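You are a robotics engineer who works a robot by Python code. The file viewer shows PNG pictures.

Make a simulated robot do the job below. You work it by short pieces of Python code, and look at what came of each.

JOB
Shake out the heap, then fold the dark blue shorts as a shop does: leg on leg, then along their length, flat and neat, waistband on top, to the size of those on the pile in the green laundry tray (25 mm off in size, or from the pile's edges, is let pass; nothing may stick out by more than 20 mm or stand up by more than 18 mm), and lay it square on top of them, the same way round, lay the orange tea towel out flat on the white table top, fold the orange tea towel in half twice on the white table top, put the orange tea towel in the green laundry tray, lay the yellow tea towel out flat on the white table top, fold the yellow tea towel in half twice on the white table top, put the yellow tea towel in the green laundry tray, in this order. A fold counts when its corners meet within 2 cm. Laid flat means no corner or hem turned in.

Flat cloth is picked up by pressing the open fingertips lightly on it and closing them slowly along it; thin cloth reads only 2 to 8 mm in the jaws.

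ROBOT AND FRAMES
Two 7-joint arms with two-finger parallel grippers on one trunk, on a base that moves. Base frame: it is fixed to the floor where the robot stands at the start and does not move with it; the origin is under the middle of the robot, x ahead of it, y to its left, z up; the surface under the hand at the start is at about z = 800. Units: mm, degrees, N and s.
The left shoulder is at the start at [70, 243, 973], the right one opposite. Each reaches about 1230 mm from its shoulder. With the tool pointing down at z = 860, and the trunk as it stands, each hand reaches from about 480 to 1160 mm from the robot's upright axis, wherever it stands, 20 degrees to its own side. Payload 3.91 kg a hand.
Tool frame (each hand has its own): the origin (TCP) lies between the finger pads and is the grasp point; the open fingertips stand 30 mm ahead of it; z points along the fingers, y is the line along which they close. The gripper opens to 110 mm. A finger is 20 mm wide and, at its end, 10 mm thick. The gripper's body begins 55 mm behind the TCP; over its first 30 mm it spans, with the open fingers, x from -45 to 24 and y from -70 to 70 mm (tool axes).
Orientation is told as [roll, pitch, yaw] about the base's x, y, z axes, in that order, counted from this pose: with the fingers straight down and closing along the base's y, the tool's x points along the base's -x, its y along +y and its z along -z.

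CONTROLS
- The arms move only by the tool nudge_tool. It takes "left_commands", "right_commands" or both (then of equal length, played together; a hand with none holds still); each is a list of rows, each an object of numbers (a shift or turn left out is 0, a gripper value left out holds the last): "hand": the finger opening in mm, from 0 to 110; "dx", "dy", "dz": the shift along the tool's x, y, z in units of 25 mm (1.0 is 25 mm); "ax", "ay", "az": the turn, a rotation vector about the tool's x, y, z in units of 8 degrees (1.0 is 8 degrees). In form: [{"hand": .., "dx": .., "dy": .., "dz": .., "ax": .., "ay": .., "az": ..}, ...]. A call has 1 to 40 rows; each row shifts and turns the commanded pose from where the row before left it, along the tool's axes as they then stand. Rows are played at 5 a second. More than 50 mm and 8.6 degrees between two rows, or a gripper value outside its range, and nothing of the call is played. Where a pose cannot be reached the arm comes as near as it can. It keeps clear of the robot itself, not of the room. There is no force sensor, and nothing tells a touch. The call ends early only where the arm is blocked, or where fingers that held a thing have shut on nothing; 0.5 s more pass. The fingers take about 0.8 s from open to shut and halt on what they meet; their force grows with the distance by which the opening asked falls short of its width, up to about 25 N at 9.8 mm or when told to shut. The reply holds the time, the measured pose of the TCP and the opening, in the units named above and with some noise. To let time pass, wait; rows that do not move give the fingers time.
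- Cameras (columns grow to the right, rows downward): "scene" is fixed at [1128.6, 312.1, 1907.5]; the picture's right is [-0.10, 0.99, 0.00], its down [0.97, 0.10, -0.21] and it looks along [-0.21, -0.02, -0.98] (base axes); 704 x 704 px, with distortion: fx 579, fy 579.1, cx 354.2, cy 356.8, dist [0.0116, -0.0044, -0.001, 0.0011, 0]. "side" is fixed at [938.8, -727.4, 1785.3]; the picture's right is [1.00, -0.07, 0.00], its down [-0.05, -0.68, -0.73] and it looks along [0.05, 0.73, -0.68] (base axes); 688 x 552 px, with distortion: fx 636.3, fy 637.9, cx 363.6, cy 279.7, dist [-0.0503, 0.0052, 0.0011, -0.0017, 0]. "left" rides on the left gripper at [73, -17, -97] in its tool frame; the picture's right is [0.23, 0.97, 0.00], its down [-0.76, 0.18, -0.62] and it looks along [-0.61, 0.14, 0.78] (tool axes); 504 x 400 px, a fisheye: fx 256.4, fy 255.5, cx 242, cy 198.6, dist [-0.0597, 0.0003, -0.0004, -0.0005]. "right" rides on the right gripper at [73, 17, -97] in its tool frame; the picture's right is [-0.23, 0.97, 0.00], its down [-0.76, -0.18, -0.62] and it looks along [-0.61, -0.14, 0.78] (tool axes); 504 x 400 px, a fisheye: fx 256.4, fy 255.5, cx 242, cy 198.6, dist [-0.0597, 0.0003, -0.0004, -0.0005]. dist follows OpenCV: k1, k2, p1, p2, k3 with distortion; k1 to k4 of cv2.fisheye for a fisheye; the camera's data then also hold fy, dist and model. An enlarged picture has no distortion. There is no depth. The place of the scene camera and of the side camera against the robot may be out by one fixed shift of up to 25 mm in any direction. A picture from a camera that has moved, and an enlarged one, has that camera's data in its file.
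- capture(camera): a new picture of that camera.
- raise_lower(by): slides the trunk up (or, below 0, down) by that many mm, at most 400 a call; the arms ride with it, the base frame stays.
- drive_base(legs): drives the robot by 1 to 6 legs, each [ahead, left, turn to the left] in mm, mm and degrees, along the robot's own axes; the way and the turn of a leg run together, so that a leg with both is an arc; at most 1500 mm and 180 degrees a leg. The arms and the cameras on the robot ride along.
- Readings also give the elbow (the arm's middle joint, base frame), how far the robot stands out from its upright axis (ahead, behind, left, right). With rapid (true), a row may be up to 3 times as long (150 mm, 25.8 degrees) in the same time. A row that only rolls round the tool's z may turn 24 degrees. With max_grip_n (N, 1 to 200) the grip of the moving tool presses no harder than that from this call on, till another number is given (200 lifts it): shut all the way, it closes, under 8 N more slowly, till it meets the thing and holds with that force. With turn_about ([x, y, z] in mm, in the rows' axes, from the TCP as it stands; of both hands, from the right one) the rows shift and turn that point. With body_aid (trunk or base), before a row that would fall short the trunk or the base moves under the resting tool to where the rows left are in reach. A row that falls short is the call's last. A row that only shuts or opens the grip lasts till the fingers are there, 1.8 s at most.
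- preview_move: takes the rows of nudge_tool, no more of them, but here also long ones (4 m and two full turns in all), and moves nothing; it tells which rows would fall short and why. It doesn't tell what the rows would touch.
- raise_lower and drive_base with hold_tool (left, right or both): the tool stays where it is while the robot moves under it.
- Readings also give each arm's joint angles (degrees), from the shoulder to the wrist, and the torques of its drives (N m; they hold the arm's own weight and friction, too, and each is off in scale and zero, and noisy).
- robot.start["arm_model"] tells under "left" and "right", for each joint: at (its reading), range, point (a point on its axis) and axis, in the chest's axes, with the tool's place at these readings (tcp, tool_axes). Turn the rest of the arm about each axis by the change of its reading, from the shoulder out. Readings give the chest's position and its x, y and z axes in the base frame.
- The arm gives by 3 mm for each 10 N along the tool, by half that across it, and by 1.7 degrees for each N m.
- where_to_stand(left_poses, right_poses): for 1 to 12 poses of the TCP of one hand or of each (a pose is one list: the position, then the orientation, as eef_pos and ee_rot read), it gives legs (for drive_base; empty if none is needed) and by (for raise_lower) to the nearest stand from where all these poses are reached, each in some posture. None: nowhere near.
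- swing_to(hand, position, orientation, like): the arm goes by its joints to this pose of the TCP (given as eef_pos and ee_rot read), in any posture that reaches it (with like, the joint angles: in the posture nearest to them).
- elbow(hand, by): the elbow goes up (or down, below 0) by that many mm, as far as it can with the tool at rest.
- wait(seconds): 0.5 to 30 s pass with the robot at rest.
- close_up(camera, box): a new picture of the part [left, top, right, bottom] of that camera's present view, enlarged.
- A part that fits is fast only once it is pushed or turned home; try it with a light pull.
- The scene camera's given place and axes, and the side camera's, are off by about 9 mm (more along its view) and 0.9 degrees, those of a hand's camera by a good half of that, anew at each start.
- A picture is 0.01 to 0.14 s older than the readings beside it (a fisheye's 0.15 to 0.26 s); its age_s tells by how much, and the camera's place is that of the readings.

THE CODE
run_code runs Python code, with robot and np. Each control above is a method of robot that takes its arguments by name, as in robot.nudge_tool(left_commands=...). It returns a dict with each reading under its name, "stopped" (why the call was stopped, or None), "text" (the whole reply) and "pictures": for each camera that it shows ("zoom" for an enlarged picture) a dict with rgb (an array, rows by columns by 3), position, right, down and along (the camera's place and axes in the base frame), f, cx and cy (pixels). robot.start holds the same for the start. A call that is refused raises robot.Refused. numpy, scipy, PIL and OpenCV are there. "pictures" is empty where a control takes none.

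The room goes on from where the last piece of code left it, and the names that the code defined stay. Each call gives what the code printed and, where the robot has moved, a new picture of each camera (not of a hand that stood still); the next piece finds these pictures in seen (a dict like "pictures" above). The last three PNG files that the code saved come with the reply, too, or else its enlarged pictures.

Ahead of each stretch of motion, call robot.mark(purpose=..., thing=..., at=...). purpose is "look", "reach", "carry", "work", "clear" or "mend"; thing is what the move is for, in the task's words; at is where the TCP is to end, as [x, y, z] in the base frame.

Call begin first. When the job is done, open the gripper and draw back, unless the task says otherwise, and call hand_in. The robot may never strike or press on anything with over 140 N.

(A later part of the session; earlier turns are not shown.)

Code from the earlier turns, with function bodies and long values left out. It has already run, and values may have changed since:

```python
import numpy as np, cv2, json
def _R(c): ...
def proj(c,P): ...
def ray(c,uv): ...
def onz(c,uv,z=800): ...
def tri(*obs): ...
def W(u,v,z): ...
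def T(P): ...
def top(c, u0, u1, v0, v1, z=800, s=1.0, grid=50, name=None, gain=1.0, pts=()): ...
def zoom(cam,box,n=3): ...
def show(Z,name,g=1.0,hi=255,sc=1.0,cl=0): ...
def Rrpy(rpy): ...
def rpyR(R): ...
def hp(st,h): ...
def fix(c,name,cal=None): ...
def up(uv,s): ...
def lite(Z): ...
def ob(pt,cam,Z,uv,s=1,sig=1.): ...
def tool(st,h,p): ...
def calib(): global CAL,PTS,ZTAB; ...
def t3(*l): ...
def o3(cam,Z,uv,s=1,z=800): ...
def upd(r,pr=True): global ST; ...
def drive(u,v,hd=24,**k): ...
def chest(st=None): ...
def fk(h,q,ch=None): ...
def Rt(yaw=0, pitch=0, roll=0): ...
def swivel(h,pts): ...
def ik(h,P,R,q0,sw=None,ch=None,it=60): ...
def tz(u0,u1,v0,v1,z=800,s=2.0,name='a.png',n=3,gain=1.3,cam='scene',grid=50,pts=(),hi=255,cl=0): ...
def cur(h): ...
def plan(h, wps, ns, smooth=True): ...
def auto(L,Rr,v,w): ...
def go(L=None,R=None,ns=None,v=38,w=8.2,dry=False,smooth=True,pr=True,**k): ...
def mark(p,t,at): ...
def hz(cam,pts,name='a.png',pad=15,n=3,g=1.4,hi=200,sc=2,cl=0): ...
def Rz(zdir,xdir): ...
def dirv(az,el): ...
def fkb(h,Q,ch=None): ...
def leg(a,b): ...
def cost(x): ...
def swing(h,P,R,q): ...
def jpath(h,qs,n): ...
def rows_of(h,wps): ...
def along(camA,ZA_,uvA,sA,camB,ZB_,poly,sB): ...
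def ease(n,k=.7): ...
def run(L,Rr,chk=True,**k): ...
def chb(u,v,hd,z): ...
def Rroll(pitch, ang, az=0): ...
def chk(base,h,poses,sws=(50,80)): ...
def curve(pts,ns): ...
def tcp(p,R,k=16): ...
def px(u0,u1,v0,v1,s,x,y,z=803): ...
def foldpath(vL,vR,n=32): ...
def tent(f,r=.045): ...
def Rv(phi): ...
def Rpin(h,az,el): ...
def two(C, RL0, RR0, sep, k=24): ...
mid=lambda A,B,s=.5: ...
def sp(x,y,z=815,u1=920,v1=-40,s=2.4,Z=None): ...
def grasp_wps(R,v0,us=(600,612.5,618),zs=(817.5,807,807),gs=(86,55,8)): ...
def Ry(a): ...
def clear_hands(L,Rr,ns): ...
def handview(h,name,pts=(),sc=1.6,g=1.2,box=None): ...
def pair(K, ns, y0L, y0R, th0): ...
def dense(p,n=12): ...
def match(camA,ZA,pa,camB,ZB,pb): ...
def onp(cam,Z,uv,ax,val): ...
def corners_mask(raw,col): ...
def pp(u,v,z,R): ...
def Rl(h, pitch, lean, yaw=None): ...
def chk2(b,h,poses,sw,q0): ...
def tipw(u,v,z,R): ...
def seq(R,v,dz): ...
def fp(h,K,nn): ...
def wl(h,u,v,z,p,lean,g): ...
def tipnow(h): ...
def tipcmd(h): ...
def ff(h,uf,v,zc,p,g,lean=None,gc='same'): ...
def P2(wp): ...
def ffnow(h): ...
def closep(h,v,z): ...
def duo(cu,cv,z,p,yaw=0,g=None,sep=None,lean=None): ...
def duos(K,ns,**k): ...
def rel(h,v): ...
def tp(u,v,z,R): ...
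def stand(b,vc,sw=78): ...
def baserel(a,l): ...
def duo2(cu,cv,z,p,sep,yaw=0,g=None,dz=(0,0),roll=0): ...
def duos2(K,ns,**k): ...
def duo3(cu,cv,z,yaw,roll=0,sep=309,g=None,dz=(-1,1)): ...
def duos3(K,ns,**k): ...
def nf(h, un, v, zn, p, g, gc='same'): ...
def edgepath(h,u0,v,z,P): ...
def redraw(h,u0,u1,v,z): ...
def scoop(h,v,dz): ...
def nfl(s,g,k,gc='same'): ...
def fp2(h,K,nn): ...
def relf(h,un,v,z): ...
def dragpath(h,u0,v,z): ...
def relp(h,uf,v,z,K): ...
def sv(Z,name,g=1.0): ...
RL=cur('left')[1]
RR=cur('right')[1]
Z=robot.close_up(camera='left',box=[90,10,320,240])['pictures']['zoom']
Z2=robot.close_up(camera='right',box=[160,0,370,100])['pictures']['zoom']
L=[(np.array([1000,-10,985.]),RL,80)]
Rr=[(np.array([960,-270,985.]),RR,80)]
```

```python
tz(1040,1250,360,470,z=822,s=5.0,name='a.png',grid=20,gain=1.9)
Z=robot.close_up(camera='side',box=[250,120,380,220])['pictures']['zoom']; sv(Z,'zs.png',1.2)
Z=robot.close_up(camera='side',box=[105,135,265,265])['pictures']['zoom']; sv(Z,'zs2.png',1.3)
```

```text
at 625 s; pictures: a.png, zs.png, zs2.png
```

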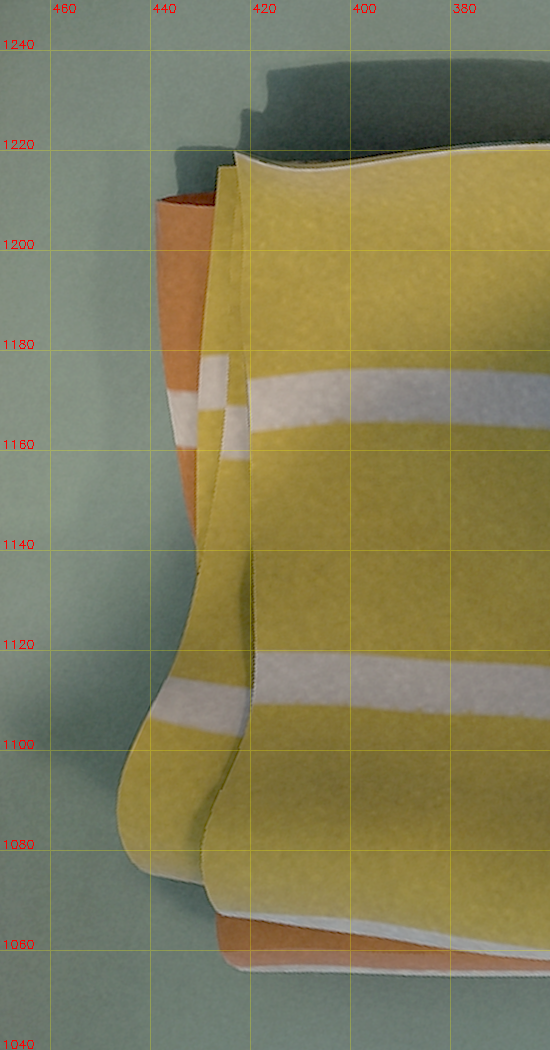

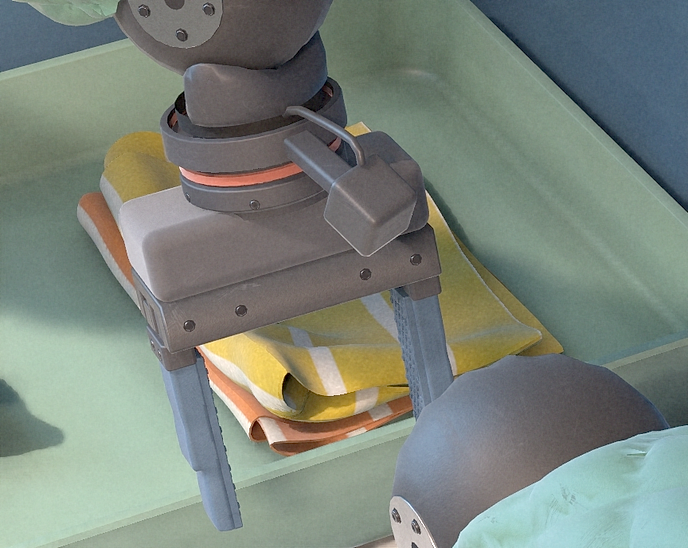

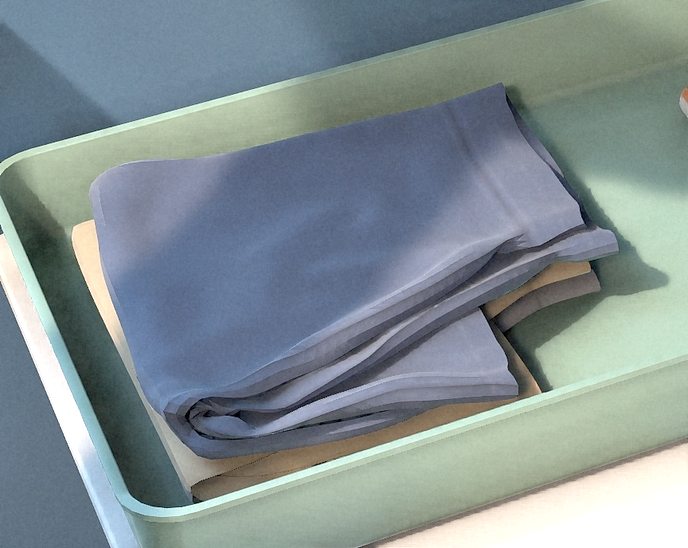

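Request:
hand_in()

```text
Handed in.
```

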